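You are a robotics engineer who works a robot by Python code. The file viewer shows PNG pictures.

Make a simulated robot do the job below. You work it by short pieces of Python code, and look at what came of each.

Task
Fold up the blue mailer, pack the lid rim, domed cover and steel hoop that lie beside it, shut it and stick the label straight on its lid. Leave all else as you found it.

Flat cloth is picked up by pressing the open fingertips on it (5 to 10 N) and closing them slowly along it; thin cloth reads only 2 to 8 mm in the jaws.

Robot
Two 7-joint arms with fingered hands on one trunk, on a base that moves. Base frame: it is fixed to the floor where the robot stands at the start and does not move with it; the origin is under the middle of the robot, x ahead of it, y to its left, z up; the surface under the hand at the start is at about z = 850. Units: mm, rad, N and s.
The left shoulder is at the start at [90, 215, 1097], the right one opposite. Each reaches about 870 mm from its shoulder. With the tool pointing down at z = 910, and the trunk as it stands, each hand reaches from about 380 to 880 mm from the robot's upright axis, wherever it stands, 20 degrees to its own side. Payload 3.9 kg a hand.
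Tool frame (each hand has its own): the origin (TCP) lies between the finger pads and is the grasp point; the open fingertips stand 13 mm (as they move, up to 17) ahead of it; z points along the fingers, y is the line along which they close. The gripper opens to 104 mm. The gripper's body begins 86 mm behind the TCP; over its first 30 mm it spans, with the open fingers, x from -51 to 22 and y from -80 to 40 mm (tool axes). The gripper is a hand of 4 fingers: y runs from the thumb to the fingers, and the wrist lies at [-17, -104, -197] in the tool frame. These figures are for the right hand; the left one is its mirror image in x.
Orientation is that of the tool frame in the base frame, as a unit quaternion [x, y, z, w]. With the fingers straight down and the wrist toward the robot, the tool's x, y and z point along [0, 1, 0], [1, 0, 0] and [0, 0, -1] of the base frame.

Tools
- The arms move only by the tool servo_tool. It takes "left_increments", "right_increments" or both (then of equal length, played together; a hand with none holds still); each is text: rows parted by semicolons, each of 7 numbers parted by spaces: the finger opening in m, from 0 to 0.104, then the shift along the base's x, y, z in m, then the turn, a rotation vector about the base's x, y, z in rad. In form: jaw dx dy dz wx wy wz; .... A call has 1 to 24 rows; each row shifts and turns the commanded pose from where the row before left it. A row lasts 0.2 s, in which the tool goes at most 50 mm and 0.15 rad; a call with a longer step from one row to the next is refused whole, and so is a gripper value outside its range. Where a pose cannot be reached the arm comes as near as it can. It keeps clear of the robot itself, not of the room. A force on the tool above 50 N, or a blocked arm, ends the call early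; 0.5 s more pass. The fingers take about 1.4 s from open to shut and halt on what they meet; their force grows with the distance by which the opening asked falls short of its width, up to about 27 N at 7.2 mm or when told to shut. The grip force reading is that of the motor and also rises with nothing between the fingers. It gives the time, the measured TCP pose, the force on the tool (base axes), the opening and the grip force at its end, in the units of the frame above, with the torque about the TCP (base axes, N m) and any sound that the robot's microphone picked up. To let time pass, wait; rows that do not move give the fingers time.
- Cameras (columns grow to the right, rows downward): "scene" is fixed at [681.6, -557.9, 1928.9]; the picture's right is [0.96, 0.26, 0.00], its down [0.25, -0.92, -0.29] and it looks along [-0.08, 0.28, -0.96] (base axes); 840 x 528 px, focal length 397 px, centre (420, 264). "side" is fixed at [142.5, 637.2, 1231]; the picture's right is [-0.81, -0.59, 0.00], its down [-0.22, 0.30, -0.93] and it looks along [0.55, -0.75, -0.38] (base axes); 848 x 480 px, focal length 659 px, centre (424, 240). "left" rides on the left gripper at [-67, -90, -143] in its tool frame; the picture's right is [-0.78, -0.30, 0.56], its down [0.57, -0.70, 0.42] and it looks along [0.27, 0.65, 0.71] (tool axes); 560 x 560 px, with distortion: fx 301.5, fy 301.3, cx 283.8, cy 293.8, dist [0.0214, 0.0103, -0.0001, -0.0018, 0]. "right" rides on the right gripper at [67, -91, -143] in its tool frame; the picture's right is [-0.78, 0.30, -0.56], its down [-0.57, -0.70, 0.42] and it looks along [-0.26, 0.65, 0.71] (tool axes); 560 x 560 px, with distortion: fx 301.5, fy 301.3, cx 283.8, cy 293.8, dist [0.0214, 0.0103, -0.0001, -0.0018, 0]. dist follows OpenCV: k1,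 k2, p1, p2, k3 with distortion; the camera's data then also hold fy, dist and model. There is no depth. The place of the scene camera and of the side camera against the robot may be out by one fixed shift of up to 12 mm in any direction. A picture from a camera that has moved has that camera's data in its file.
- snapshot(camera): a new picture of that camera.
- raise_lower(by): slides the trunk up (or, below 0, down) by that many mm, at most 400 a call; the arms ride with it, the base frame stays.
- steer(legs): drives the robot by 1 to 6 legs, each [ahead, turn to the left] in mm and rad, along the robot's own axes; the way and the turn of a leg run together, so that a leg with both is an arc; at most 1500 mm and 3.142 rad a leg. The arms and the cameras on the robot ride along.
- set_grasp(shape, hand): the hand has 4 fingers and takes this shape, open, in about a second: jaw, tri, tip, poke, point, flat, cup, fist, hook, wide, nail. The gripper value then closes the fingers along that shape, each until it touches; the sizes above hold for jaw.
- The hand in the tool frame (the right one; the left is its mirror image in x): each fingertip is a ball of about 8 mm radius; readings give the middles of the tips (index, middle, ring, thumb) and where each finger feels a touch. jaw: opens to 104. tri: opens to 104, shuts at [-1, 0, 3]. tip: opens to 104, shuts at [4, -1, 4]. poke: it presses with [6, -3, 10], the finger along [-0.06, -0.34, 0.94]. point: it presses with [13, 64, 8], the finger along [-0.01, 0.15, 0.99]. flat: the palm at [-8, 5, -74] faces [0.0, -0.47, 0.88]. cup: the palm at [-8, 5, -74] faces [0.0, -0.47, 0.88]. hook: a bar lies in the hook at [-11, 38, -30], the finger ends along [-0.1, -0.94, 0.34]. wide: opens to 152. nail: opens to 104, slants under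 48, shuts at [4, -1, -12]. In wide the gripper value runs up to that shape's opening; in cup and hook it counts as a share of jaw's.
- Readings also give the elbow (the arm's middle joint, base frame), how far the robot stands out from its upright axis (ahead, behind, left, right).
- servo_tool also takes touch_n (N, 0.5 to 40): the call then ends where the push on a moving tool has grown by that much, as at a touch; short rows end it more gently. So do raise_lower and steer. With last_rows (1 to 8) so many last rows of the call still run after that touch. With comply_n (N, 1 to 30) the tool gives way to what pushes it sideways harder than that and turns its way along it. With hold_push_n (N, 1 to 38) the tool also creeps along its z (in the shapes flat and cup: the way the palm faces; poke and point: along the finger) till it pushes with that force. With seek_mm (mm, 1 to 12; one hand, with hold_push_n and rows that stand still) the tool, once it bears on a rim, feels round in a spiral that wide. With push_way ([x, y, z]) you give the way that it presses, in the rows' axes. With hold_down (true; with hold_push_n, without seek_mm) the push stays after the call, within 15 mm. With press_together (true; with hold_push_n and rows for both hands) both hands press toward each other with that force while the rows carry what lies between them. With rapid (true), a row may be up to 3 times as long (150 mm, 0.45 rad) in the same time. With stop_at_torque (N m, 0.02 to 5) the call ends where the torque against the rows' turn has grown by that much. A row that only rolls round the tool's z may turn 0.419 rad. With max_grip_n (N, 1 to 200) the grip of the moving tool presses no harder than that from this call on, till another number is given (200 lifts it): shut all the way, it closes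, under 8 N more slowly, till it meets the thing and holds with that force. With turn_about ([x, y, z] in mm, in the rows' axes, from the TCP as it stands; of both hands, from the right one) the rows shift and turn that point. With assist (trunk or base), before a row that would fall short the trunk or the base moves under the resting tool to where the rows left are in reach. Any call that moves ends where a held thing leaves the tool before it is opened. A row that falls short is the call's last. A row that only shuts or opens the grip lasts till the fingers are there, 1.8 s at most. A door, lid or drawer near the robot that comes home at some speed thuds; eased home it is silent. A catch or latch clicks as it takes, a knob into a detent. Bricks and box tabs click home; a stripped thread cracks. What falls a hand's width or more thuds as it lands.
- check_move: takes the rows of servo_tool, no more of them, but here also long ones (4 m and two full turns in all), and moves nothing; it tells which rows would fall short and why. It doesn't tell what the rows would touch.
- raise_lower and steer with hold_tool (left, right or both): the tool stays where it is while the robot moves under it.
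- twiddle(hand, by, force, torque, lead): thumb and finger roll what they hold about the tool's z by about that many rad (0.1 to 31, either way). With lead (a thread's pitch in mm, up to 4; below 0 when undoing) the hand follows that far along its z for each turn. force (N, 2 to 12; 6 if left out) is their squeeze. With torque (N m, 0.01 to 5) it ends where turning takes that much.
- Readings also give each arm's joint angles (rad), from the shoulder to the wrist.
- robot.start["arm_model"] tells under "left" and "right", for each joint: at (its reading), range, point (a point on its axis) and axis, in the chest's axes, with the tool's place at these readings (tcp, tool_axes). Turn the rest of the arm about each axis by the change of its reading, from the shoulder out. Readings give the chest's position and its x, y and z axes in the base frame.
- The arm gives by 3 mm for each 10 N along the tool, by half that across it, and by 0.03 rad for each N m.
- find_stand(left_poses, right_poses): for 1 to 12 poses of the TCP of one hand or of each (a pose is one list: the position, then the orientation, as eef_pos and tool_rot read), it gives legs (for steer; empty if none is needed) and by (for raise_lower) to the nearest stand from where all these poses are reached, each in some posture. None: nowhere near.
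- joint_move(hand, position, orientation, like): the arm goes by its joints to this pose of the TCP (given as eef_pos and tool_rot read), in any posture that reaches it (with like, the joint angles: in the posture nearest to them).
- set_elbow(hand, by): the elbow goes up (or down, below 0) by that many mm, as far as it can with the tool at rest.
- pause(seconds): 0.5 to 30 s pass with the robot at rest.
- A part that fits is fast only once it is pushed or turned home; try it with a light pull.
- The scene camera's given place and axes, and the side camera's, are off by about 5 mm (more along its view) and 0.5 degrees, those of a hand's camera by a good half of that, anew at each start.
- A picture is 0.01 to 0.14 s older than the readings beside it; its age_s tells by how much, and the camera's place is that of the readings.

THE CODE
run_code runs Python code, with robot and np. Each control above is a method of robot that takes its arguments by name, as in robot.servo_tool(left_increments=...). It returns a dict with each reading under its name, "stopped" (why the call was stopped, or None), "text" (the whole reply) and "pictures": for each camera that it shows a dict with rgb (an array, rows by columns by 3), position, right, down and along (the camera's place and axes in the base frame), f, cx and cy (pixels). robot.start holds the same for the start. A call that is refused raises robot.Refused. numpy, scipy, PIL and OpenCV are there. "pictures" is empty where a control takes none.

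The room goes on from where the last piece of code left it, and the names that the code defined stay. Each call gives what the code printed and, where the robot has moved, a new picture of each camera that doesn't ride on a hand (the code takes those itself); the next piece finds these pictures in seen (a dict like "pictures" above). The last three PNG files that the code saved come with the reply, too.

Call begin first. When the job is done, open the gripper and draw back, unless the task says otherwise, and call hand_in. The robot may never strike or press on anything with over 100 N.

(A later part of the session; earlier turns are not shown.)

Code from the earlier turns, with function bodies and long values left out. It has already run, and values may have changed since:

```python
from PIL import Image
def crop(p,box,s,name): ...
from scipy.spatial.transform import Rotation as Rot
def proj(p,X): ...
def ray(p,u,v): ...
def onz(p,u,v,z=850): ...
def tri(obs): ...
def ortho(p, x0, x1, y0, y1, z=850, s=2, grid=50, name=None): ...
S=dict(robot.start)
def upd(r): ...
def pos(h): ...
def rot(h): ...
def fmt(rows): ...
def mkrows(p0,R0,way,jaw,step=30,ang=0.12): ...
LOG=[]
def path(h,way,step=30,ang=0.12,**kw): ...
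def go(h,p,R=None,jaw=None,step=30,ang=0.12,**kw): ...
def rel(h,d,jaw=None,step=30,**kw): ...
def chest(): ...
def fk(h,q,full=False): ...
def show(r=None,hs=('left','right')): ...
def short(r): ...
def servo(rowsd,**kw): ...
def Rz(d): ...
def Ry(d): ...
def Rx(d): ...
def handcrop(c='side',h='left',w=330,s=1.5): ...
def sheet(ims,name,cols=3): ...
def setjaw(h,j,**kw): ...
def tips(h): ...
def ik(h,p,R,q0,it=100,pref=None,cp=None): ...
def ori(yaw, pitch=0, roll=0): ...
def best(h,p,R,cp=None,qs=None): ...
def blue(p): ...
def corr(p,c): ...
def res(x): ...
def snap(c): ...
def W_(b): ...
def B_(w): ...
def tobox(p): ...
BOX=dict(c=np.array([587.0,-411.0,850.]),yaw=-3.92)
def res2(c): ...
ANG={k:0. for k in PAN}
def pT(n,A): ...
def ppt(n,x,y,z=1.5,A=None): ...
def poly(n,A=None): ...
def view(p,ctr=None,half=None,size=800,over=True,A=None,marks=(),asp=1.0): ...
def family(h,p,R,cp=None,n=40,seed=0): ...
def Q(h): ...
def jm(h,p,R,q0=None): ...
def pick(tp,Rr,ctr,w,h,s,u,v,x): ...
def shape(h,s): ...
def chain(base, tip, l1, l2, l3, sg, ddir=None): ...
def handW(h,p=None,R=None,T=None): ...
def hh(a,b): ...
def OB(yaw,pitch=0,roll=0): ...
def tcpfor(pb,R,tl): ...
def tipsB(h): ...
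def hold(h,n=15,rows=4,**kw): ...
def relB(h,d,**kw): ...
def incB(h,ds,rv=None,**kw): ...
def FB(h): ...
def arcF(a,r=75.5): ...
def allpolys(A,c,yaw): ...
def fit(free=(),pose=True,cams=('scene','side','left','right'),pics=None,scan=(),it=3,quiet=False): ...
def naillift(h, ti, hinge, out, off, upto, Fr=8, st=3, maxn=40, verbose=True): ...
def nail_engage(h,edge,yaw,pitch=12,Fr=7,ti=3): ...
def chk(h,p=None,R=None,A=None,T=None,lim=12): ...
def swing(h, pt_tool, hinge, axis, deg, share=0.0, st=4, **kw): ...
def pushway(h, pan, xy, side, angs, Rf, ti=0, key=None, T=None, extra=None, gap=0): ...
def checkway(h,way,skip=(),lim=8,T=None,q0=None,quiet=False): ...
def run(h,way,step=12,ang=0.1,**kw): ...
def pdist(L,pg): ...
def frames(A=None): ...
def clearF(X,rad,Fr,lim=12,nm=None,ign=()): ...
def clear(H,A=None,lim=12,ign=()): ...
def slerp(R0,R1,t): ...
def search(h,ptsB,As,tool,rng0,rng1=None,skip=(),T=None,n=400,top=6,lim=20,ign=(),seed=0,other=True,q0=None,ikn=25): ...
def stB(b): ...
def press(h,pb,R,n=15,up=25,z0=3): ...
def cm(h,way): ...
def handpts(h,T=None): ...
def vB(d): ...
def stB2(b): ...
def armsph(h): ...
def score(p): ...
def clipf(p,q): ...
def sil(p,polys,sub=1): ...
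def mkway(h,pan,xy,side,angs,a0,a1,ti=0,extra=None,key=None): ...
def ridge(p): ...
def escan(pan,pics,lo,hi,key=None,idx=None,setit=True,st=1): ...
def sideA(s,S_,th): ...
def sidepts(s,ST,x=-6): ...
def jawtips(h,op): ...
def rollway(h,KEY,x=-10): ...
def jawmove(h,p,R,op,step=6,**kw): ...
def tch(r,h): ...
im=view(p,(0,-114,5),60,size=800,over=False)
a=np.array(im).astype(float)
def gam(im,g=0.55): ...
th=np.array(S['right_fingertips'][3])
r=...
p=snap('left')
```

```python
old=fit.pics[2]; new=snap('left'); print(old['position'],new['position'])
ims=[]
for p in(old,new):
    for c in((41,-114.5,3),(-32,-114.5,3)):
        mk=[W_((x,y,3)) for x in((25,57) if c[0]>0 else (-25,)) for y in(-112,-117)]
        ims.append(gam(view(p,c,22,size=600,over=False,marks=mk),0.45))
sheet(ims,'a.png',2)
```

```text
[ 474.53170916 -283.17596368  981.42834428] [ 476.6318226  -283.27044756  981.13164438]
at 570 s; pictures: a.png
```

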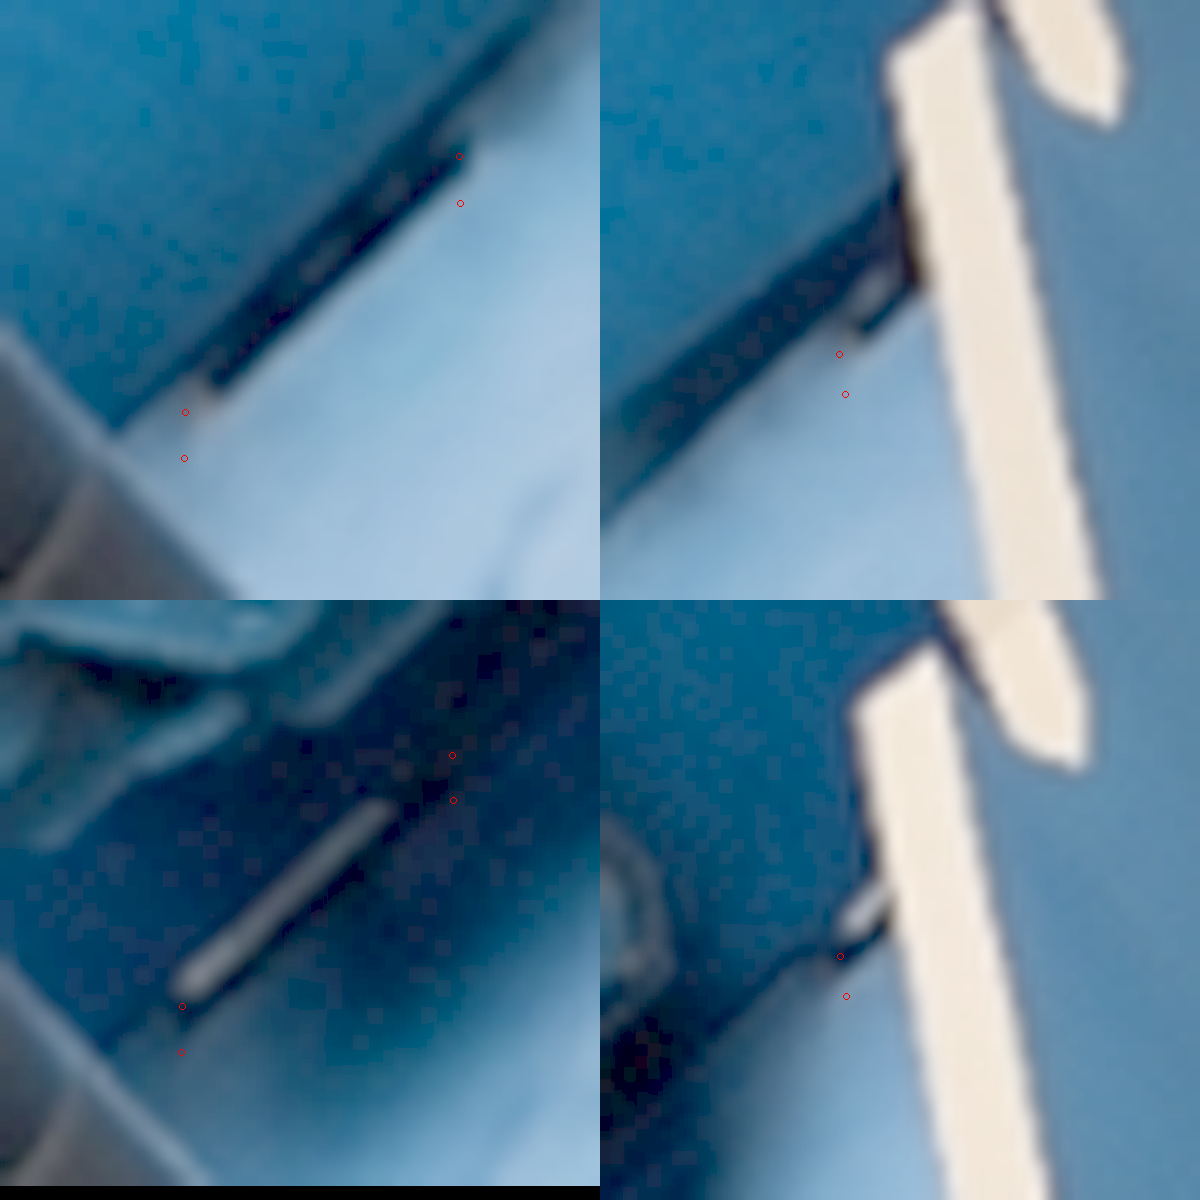

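```python
def extra(r): return [l for l in r['text'].split('\n') if l.split(':')[0] not in KNOWN and 'joints allow' not in l]
KNOWN={'t','trunk travel left (down, up)','robot x, y, heading','stands out','chest position','chest axes'}|{h+'_'+s for h in('left','right') for s in('eef_pos','tool_rot','wrist_force','wrist_torque','grip_width','finger_force','shape','fingertips','joint angles','elbow','touch','mean force','still pressing with')}
for i in range(8):
    f=FB('right')
    if f[2]>22: break
    r=incB('right',[[0,np.clip(f[1]*0.15,-1.2,1.2),-1.0 if i>1 else 0]],max_grip_n=200); tb=tipsB('right'); print(FB('right'),tb[1],tb[3],S['right_grip_width'],S['right_finger_force'],extra(r))
p=snap('left')
sheet([gam(view(p,(41,-114.5,3),22,size=600,over=False),0.45),gam(view('right',(-70,-120,60),50,size=600,over=False),0.8)],'a.png')
```

```text
[-0.6 -8.8 11. ] [  -1.  -105.7   22.7] [ -11.7 -126.7   25.7] 14.1 26.9 []
[-1.1 -7.2 10.8] [  -0.9 -105.9   22.7] [ -11.6 -126.9   25.7] 14.5 26.7 []
[-1.8 -4.6 12.4] [  -1.  -106.2   22.4] [ -11.5 -126.6   25.2] 14.6 27.2 []
[-1.6 -5.7 14.8] [  -0.9 -106.2   22.4] [ -11.4 -126.6   25.1] 14.6 26.8 []
[ 0.7 -3.  17.5] [   1.  -107.1   22.5] [  -9.6 -127.5   25.2] 14.5 26.6 []
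[-3.6 -2.7 16.8] [   1.2 -107.4   22.5] [  -9.3 -127.8   25. ] 14.6 27.5 []
[-3.1 -2.5 17.6] [   1.1 -107.5   22.5] [  -9.4 -128.    25. ] 14.6 27.1 []
[-3.4 -3.6 21.2] [   1.1 -107.5   22.3] [  -9.5 -126.8   25.7] 14.5 26.4 []
at 574 s; pictures: scene, side, a.png
```

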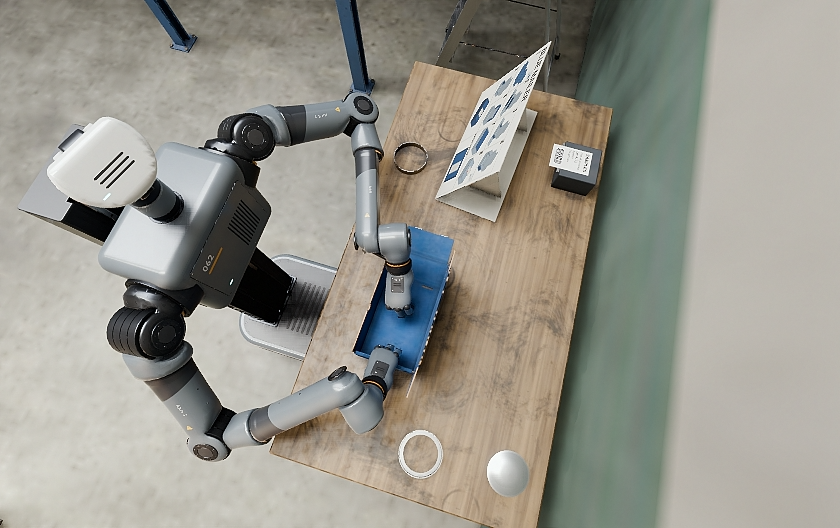

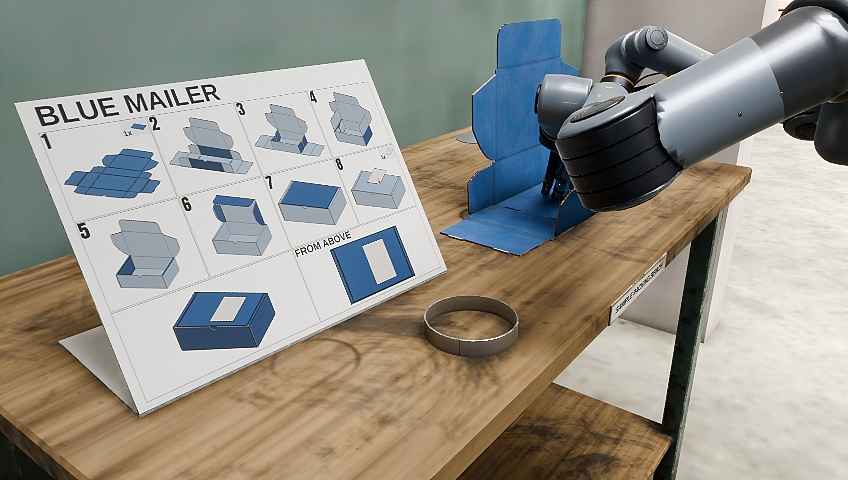

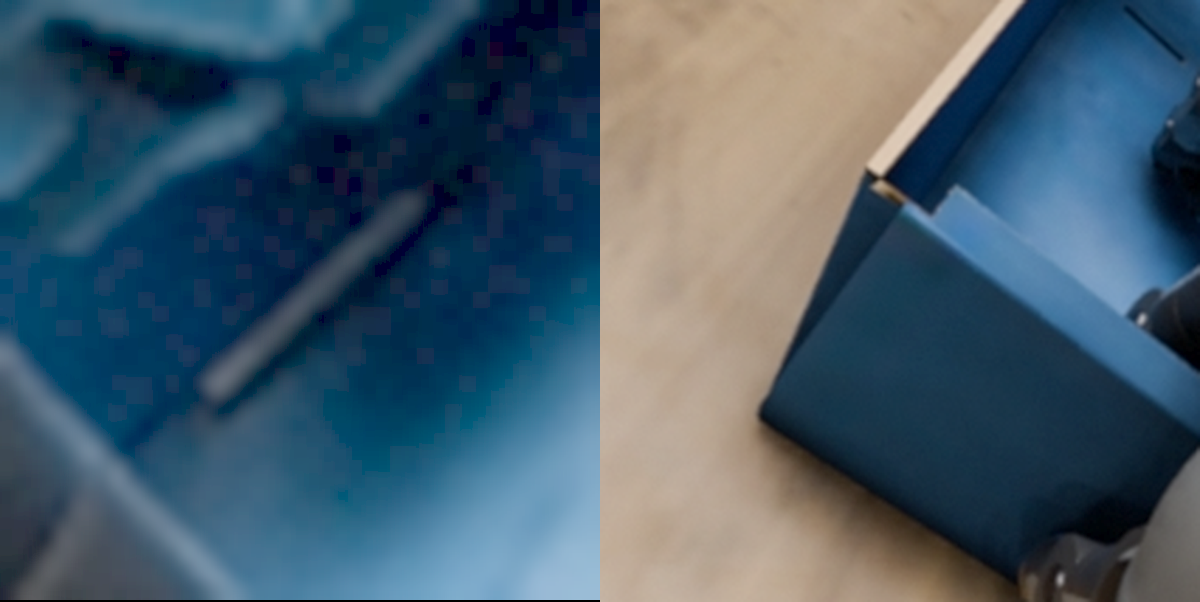

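```python
def vpick(u,v,axis,val,last=None):
    p,box,s=last or view.last; U=box[0]+u/s-0.5; V=box[1]+v/s-0.5
    o=B_(p['position']); d=Rz(BOX['yaw']).inv().apply(ray(p,U,V)); return (o+d*(val-o[axis])/d[axis]).round(1)
print(B_(view.last[0]['position']))
for n,u,v,x in(('outer bottom',160,415,-78),('outer top',303,203,-78),('bridge outer',335,213,-74),('bridge inner',358,185,-74),('front top',268,172,-88)): print(n,vpick(u,v,0,x))
r=incB('right',[[0,0,1.5]]*5); print(FB('right'))
p=snap('right'); im=gam(view(p,(-76,-118,72),22,size=700,over=False),0.8)
sheet([im,gam(view('scene',(0,-110,60),100,size=700,over=False),0.8)],'a.png')
```

```text
[ -78.29160539 -212.21378895  170.91616011]
outer bottom [ -78.  -181.   113.9]
outer top [ -78.  -235.7  194.4]
bridge outer [-74.  -91.9  53.9]
bridge inner [-74.  -95.5  66.4]
front top [-88.  -93.5  53.2]
[-3.1 -1.1  8.1]
at 575 s; pictures: scene, side, a.png
```

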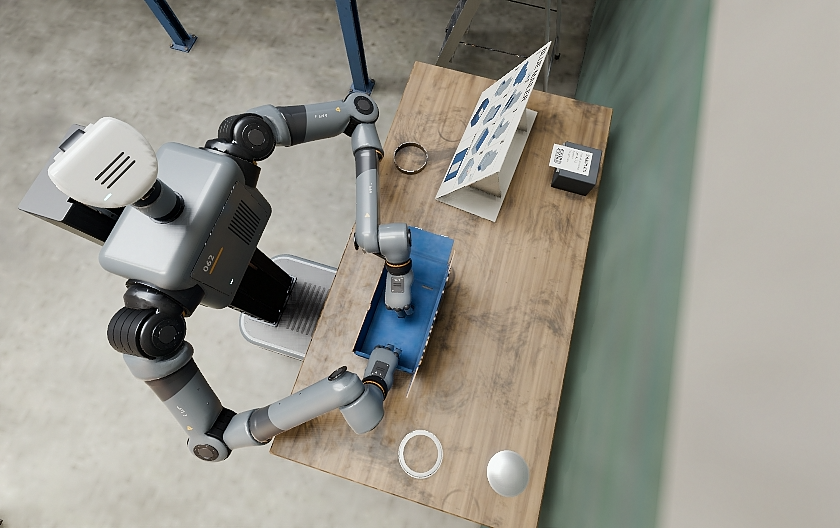

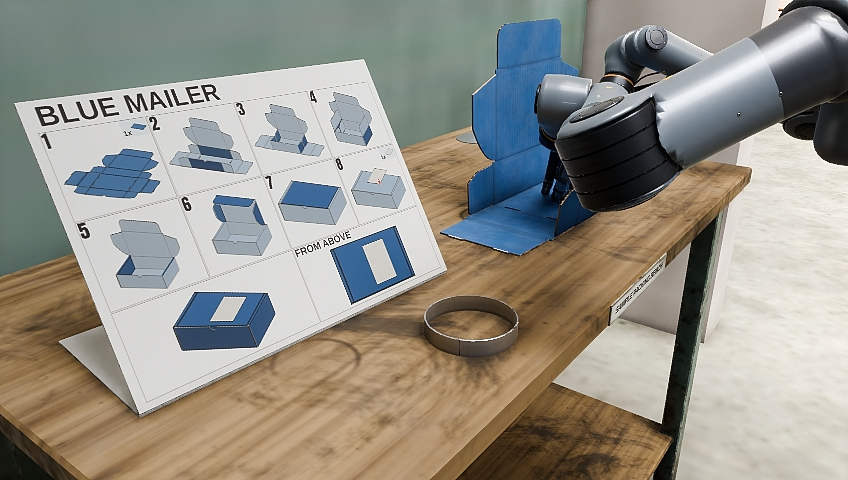

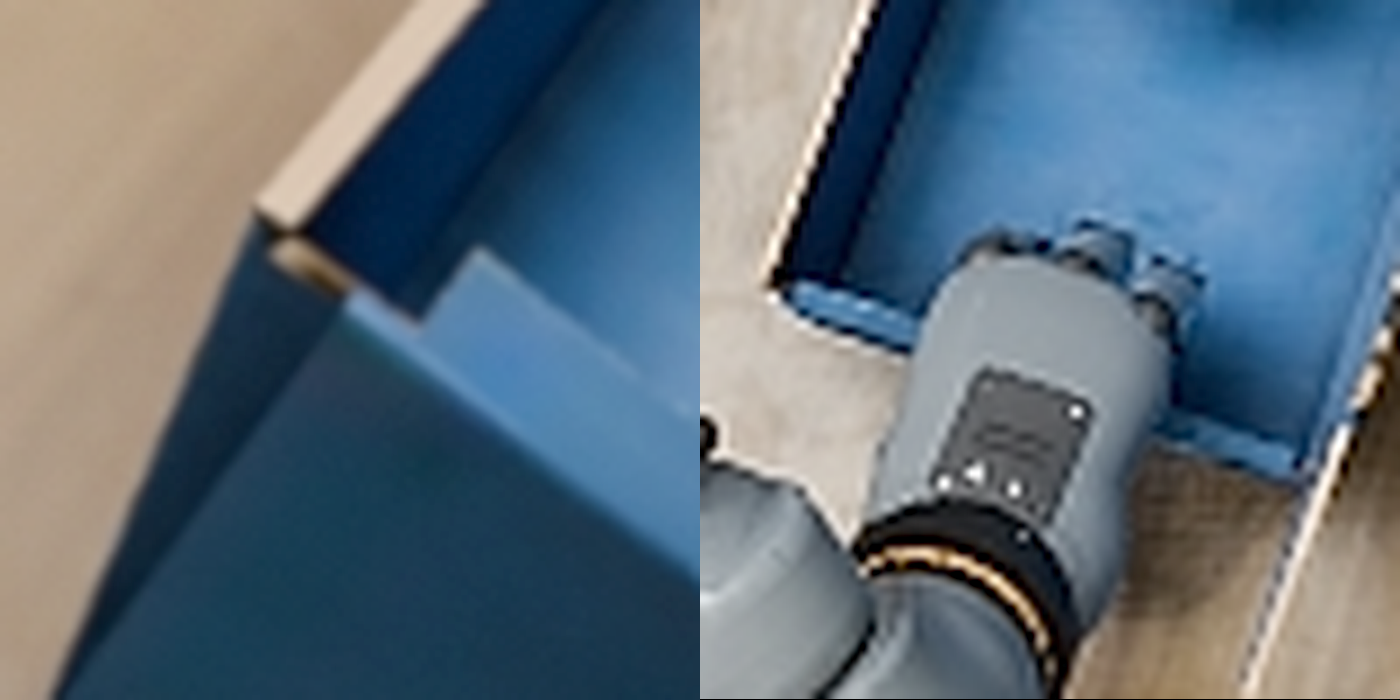

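```python
for j in (0.011,0.016,0.024,0.034):
    r=setjaw('right',j); print(FB('right'),S['right_grip_width'],S['right_finger_force'],r.get('right_touch'),extra(r))
p=snap('left')
sheet([gam(view(p,(41,-114.5,3),22,size=600,over=False),0.45),gam(view(p,(0,-114,25),80,size=600,over=False))],'a.png')
```

```text
[-0.7  0.1  0.9] 14.0 12.4 [[7.9, 12.6, 2.9], [-10.0, 12.2, 2.5], [-30.9, 11.8, -0.8], [0.3, 3.5, 0.9]] []
[-0.6 -0.3  1. ] 16.1 0.0 [[9.6, 11.8, 3.1], [-10.4, 12.0, 3.7], None, [-0.3, 2.4, 1.7]] []
[-0.2  1.5  0.6] 25.0 0.2 [None, [-10.4, 16.2, 3.5], [-32.6, 16.9, 0.7], None] []
[0.1 1.  0.4] 41.2 0.2 [None, None, [-31.6, 22.2, 1.9], None] []
at 579 s; pictures: scene, side, a.png
```

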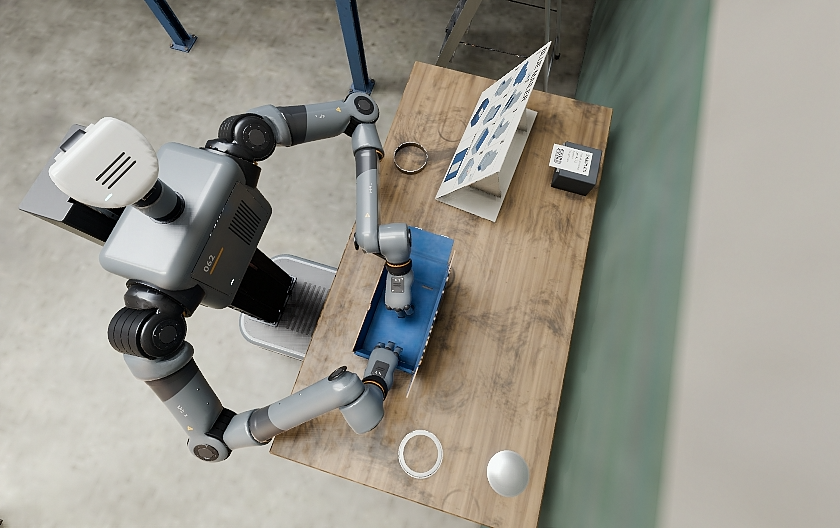

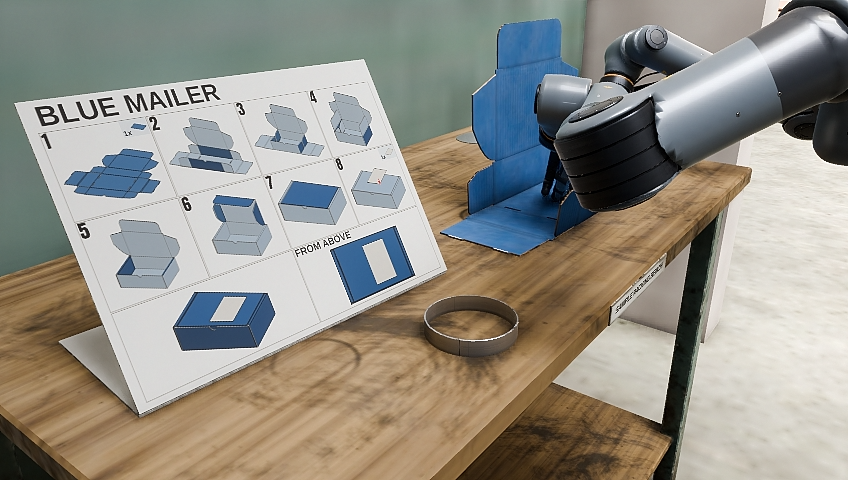

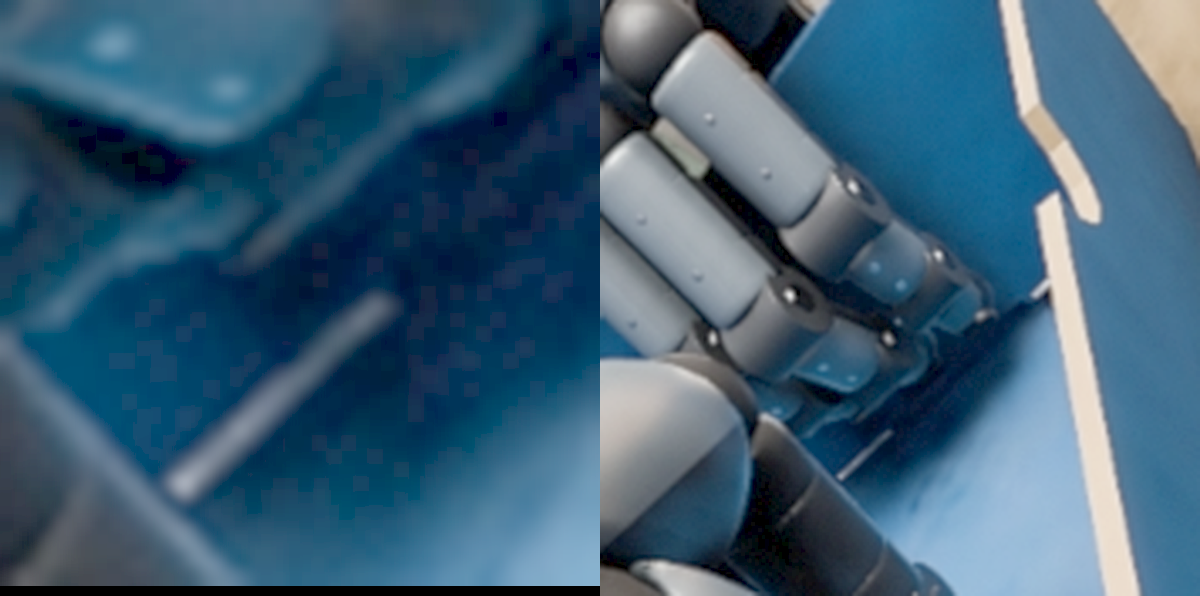

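```python
R=OB(90,7)
r=go('right',tcpfor((8,-116,31),R,[0,0,3]),R,step=4); print(FB('right'),tipsB('right'))
r=setjaw('right',0.0,max_grip_n=8); r=servo({'right':[[0,0,0,0,0,0,0]]*6}); print(FB('right'),tipsB('right'),S['right_grip_width'],S['right_finger_force'],extra(r))
ANG.update(SR=90,bR=90,IR=90)
Tc=[[-6,4,3],[11.5,-2.8,-46.4],[30,-7,-54.6],[-0.4,-8,3]]
for x in(-58,-65):
    o=search('left',[np.array([x,-117,87.])],[{}],[-3,-2,3],[(-90,10),(0,40),(-10,35)],skip=['t0','t3'],T=Tc,n=300,top=4,lim=25)
```

```text
[-0.   0.6  0.1] [[-1.000e-01 -9.390e+01  2.800e+01]
 [ 1.950e+01 -9.350e+01  2.850e+01]
 [ 4.090e+01 -9.400e+01  3.180e+01]
 [ 9.300e+00 -1.443e+02  2.370e+01]]
[ 0.6 -3.9  0. ] [[   1.1 -102.4   27. ]
 [  19.5 -102.2   27.1]
 [  39.8 -102.8   30.1]
 [   8.2 -129.1   25.5]] 16.3 8.0 []
  clr 18.6 ik 0.5 [-29.  25.  32.] [-29.  25.  32.]
  clr 17.8 ik 0.52 [-20.  33.  13.] [-20.  33.  13.]
  clr 17.7 ik 0.47 [-32.  31.  26.] [-32.  31.  26.]
  clr 17.6 ik 0.47 [-20.  31.  25.] [-20.  31.  25.]
  feasible 262 25
  clr 21.2 ik 0.47 [-43.  15.  34.] [-43.  15.  34.]
  clr 20.7 ik 0.46 [-22.  25.  22.] [-22.  25.  22.]
  clr 21.4 ik 0.42 [-28.  20.  29.] [-28.  20.  29.]
  clr 20 ik 0.46 [-21.  28.   5.] [-21.  28.   5.]
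  feasible 285 25
at 585 s; pictures: scene, side
```

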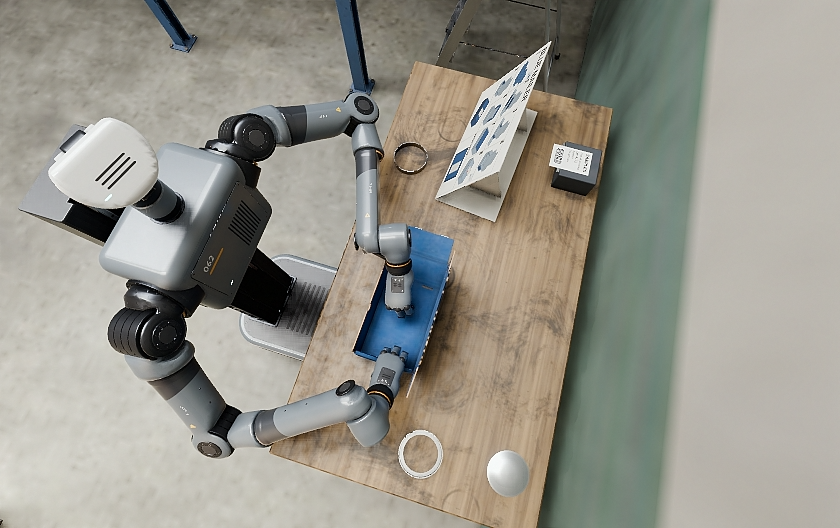

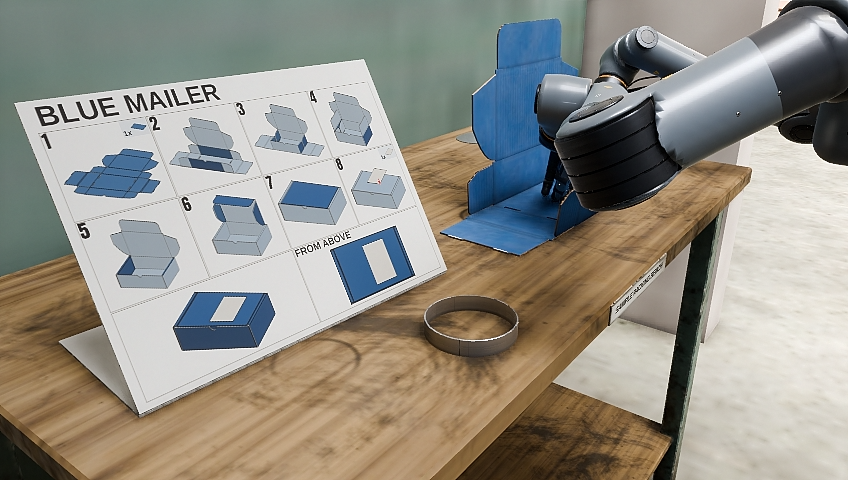

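```python
r=rel('left',(0,0,30),step=10); r=relB('left',(-8,10,85),step=20); show(r)
shape('left','tip'); setjaw('left',0.0,max_grip_n=200); print(S['left_fingertips'],S['right_finger_force'])
ptL=np.mean([S['left_fingertips'][0],S['left_fingertips'][3]],0)
RL=OB(-24,25,14)
way=[(tcpfor((-70,0,135),slerp(rot('left'),RL,0.6),ptL),slerp(rot('left'),RL,0.6)),(tcpfor((-105,-100,115),RL,ptL),RL)]
checkway('left',way,lim=20); cm('left',way)
r=run('left',way,step=20); print(Q('left'))
p=snap('left'); print(B_(p['position']))
sheet([gam(view(p,size=600,over=False),0.8),gam(view(p,(-74,-117,72),25,size=600,over=True),0.7)],'a.png')
```

```text
> right_touch: [[7.8, 10.4, 2.9], [-11.2, 11.0, 2.1], [-31.1, 11.1, -0.6], [0.0, 0.6, 3.1]]
l p [571.9, -356.3, 964.9] F [0.3, -0.7, -0.2] T [-0.01, 0.01, 0.01] w 0.1 gf 26.7
r p [595.5, -531.3, 879.1] F [-0.2, -0.4, 0.8] T [-0.02, 0.02, 0.03] w 11.3 gf 7.9
[[-8.3, 4.4, 3.8], [10.3, -4.5, -46.8], [30.1, -6.6, -53.7], [0.7, -9.0, 3.4]] 7.3
hands (80, 'palm', 'f2', 1) panels {} ik margin 0.00 err 7.4
every row is in reach
left fingertips at the last pose, as now bent (base frame): [[485.0, -512.0, 966.0], [463.0, -493.0, 1011.0], [465.0, -475.0, 1022.0], [478.0, -500.0, 964.0]]
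[ 0.499  0.213 -1.312  2.203 -0.494 -1.623  0.82 ]
[-268.63249262 -115.84165963  187.28427508]
at 595 s; pictures: scene, side, a.png
```

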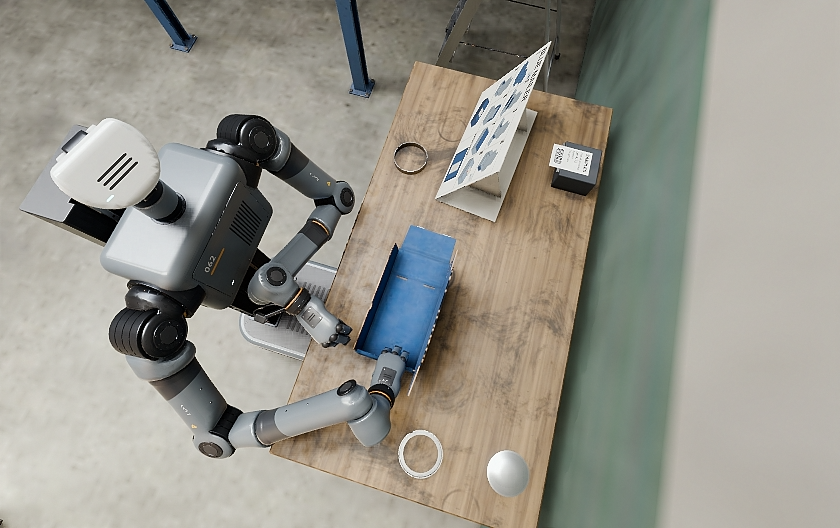

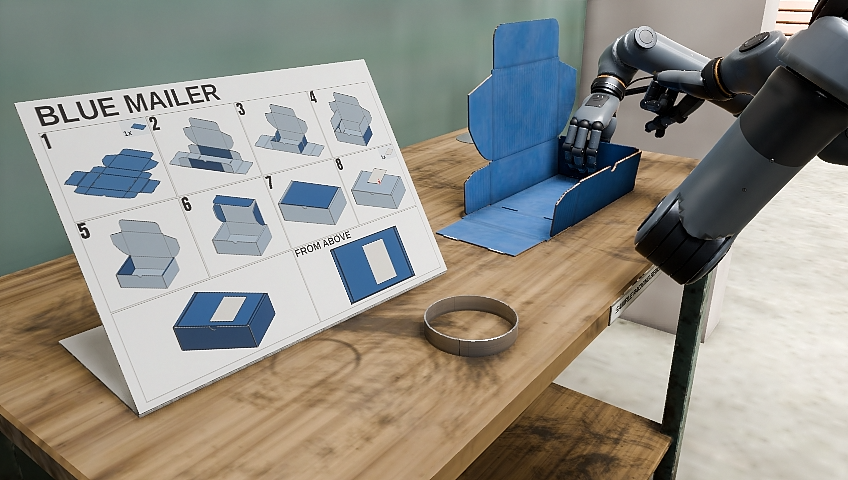

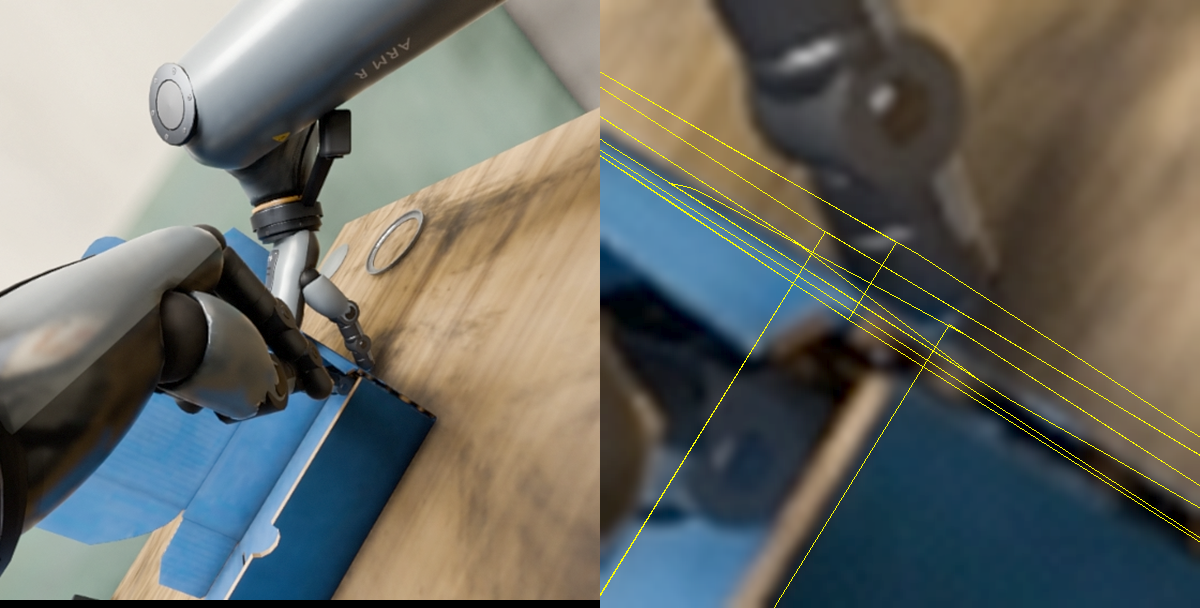

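```python
print(S['left_elbow'])
r=upd(robot.raise_lower(by=70,hold_tool='both')); show(r); print(S['left_elbow'],S['chest position'])
ANG.update(bR=66,IR=112)
pics=fit(['F','B']); print(tipsB('right'))
ptL=np.mean([S['left_fingertips'][0],S['left_fingertips'][3]],0)
RL=OB(-24,22,14); print(RL.apply(np.array(S['left_fingertips'])-ptL).round(1))
Tt=np.array(S['left_fingertips'][3])
p=tcpfor((-60,-115,96),RL,Tt); print(chk('left',p,RL,lim=15))
r=path('left',[(p+[0,0,12],RL),(p,RL)],step=10); print(tipsB('left'))
sheet([gam(view('left',(-65,-117,75),40,size=600,over=False),0.7),gam(view('right',(-65,-117,80),40,size=600,over=False),0.7),view('scene',(-30,-110,70),90,size=600,over=False)],'a.png')
```

```text
[320.0, -137.7, 927.0]
  > right_touch: [[8.7, 10.0, 3.4], [-10.8, 10.1, 2.2], [-30.9, 10.2, -0.4], [0.2, 1.1, 3.0]]
l p [482.8, -505.1, 968.2] F [0.3, -0.7, 0.4] T [-0.02, 0.0, -0.02] w 0.0 gf 26.9
r p [593.3, -529.8, 878.8] F [0.1, 0.2, 0.6] T [-0.02, 0.01, 0.04] w 12.4 gf 8.2
[302.6, -112.4, 993.8] [90.4, -379.0, 1245.2]
box [ 596.8 -406.4] -3.36 {'F': 85, 'B': 84}
[[  -4.2 -106.9   28.3]
 [  14.5 -106.6   28.3]
 [  34.6 -106.    30. ]
 [   3.4 -129.2   25.7]]
[[ -9.   -0.2  -4.1]
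 [-16.9   7.1  52.1]
 [-14.5  25.1  62. ]
 [  9.    0.2   4.1]]
((27, 'palm', 'f1'), {'F': (3.7, 't0'), 'eFR': (5.0, 't0'), 'SR': (3.9, 't0'), 'bR': (0.0, 't0'), 'IR': (1.4, 't0')})
[[ -77.2 -116.2   88.4]
 [ -85.2 -109.4  144.7]
 [ -84.   -91.3  154.5]
 [ -59.2 -114.7   96.5]]
at 598 s; pictures: scene, side, a.png
```

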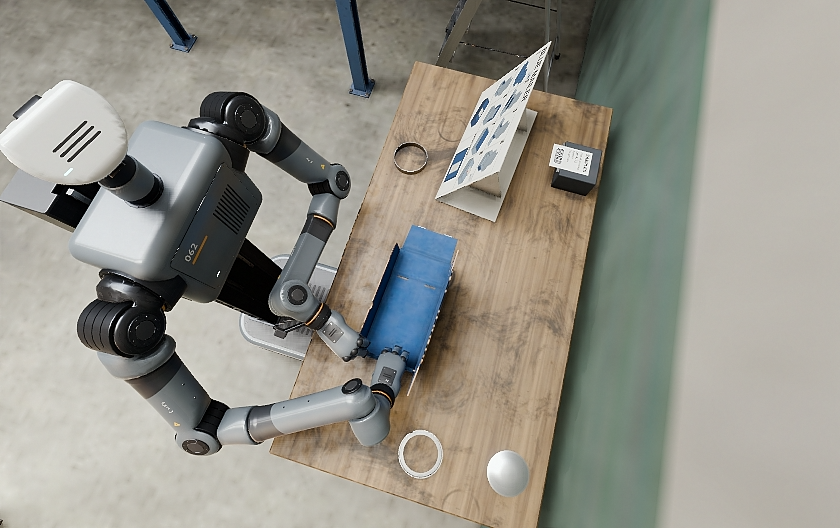

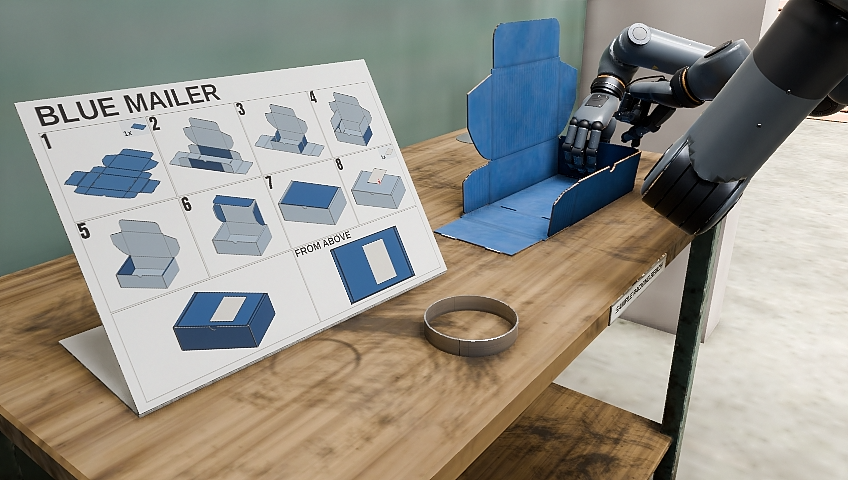

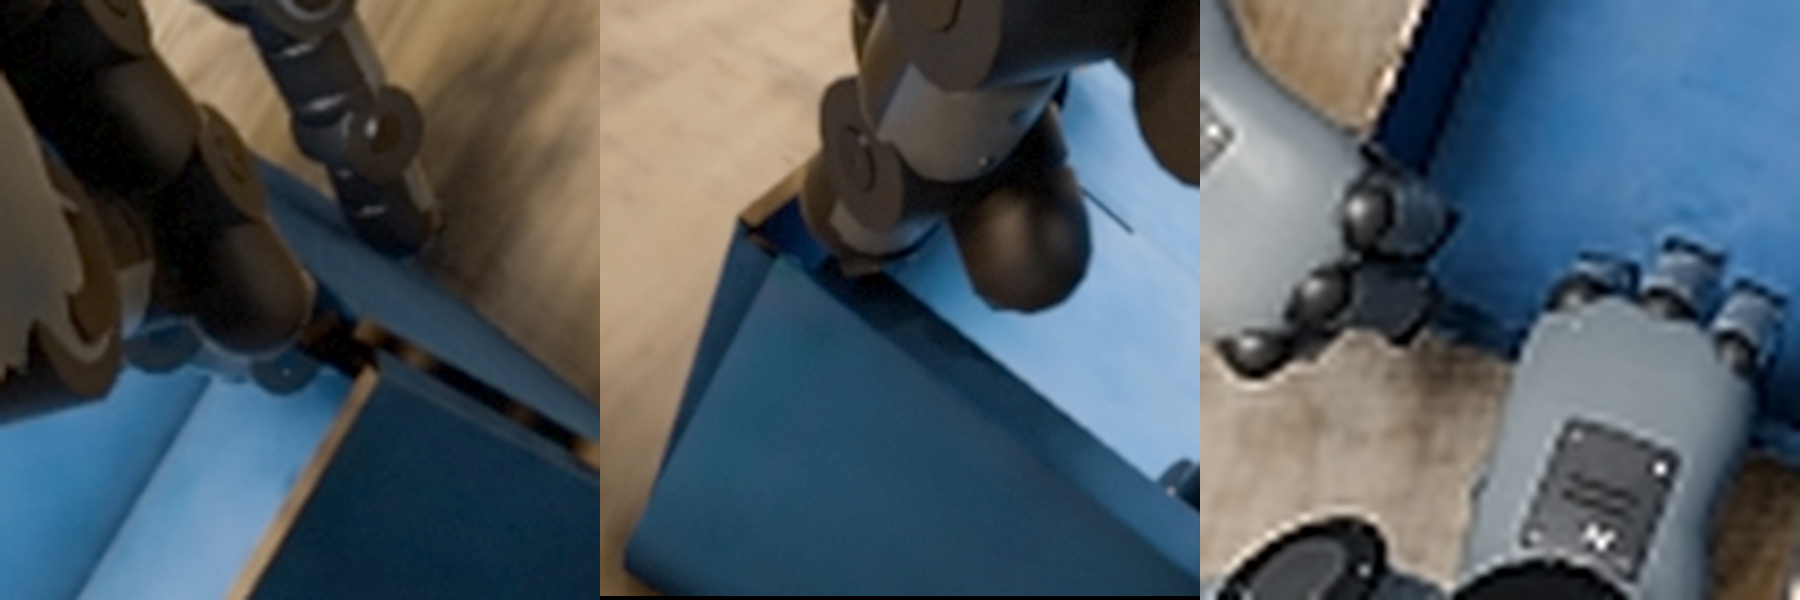

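```python
r=incB('left',[[4,0.7,0.7]]*3); print(tipsB('left')[[0,3]],chk('left',lim=5))
for i in range(12):
    r=incB('left',[[0,0,-1.2]]*2); print(FB('left'),tipsB('left')[0],'R',FB('right'),S['right_grip_width'],extra(r))
    if FB('left')[2]>18 or extra(r): break
sheet([gam(view('left',(-65,-117,75),30,size=600,over=False),0.7),gam(view('right',(-65,-117,80),40,size=600,over=False),0.7),gam(view('side',(0,-110,40),90,size=600,over=False),0.6)],'a.png')
```

```text
[[ -65.6 -115.9   89.9]
 [ -47.6 -114.4   98. ]] ((16, 'palm', 'f1'), {'bR': (1.0, 't0'), 'IR': (2.4, 't0')})
[0.2 0.8 4.2] [ -64.4 -115.2   89.6] R [ 1.2  0.1 -0.7] 12.7 []
[-0.7  0.1  8.5] [ -64.3 -115.5   89.4] R [ 1.1 -0.6  0.1] 12.3 []
[ 0.3 -1.3 11. ] [ -65.1 -115.3   88.9] R [0.7 0.6 0.5] 12.3 []
[ 1.  -0.3 15. ] [ -66.3 -116.1   87.1] R [ 1.2 -0.   0.1] 12.5 []
[ 1.2 -0.9 16.3] [ -66.4 -116.2   86.8] R [ 0.6  1.  -0.9] 12.5 []
[ 1.7 -1.  18.7] [ -68.1 -116.7   86.7] R [0.9 0.3 0.7] 12.5 []
at 604 s; pictures: scene, side, a.png
```

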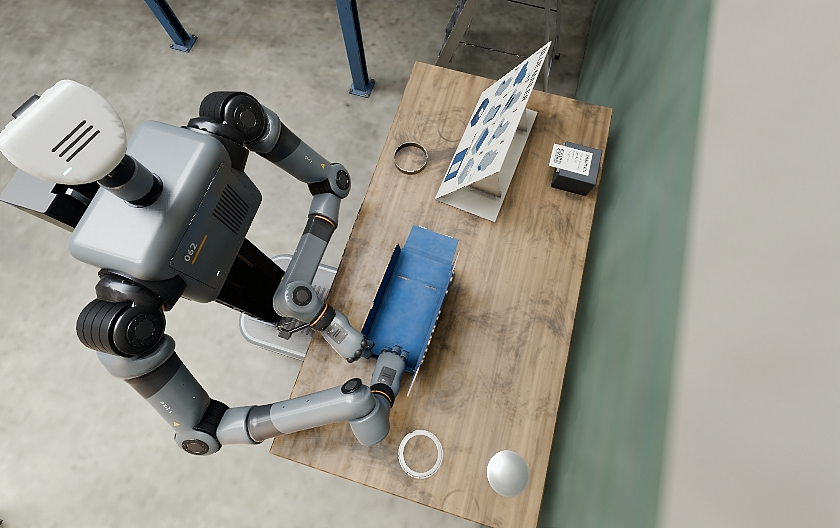

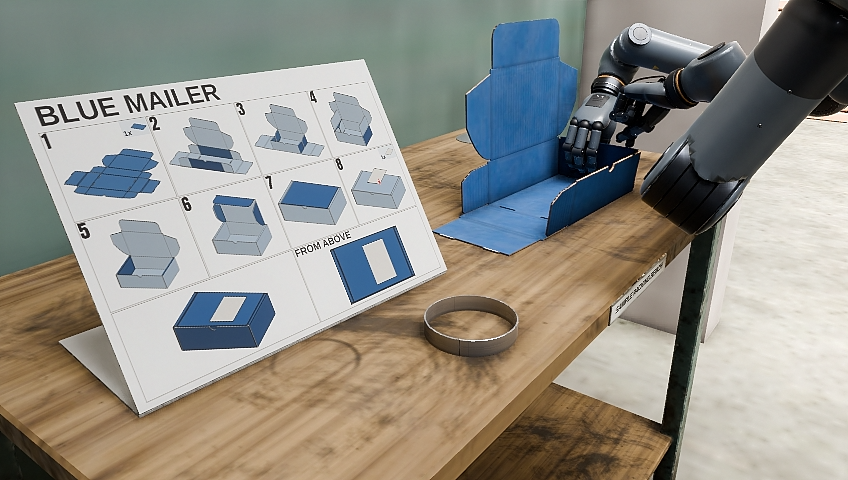

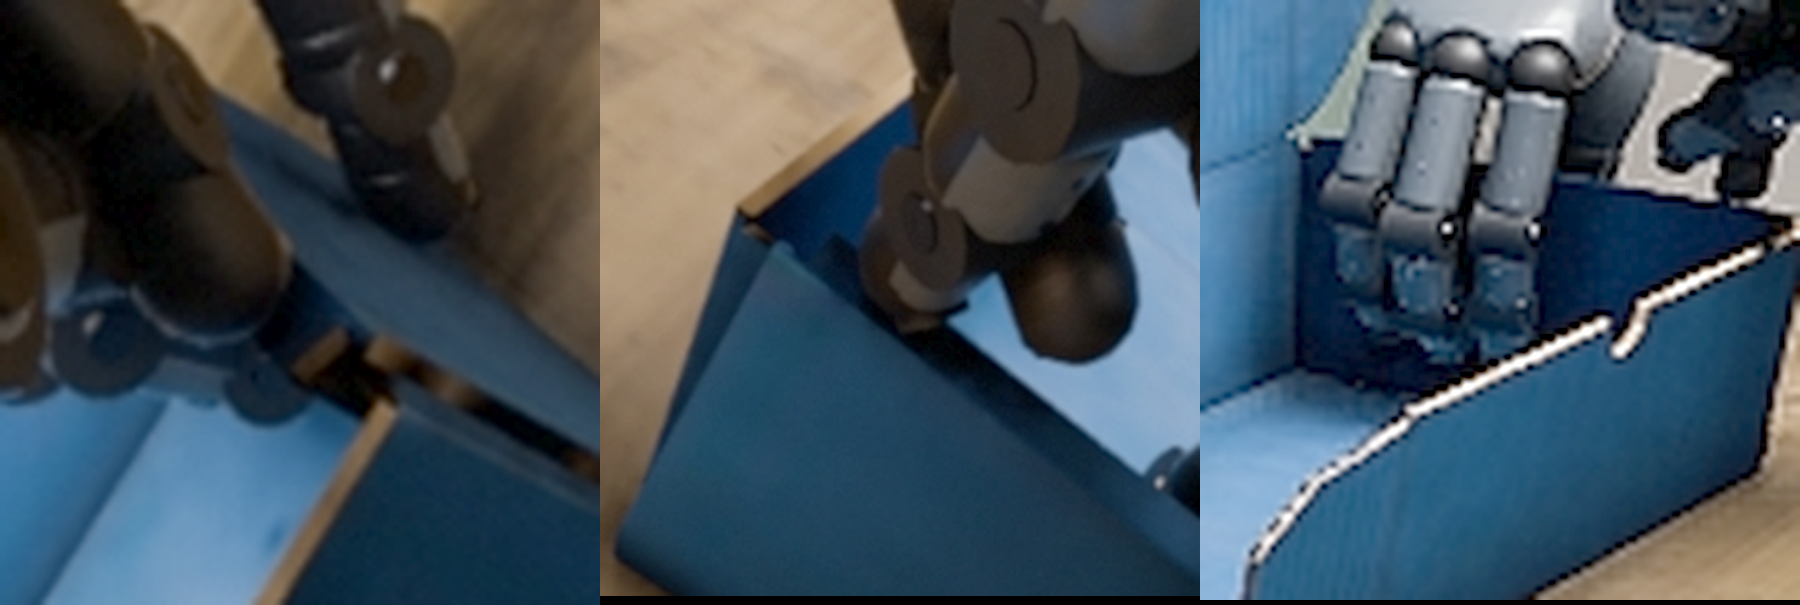

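```python
r=hold('left',20,push_way=[0,0,-1]); print(FB('left'),tipsB('left')[0],extra(r))
for g in (11,14,18,23,200):
    r=servo({'right':[[0,0,0,0,0,0,0]]*4},max_grip_n=g); print(g,FB('right'),S['right_grip_width'],S['right_finger_force'],tipsB('right')[[1,3]].tolist(),'L',FB('left'),tipsB('left')[0],extra(r))
    if extra(r): break
sheet([gam(view('left',(-65,-117,75),30,size=600,over=False),0.7),gam(view('side',(30,-110,10),50,size=600,over=False),0.5)],'a.png')
```

```text
[ 1.9 -2.4 20.7] [ -68.4 -117.3   87.5] []
11 [ 3.   1.  -0.4] 11.9 10.9 [[14.0, -106.6, 28.8], [3.0, -128.1, 26.1]] L [ 1.2 -3.3 20.9] [ -70.6 -117.4   87.7] []
14 [ 4.7  0.6 -0.6] 11.2 13.8 [[13.8, -107.9, 28.8], [4.2, -128.4, 26.1]] L [ 0.3 -2.7 21.7] [ -69.2 -117.6   87.1] []
18 [ 2.9  0.4 -0.3] 11.1 18.3 [[13.7, -107.9, 28.7], [4.1, -128.2, 26.5]] L [-0.3 -2.6 21.8] [ -69.2 -117.6   87.1] []
23 [ 3.1  0.5 -1.3] 10.2 23.0 [[13.5, -107.8, 28.7], [4.2, -128.2, 26.1]] L [ 0.3 -2.2 21. ] [ -69.2 -117.5   87.1] []
200 [ 2.   1.1 -1.6] 9.9 27.3 [[13.5, -107.8, 28.6], [4.2, -127.2, 26.7]] L [ 0.1 -2.9 21.2] [ -69.2 -117.5   87.1] []
at 610 s; pictures: scene, side, a.png
```

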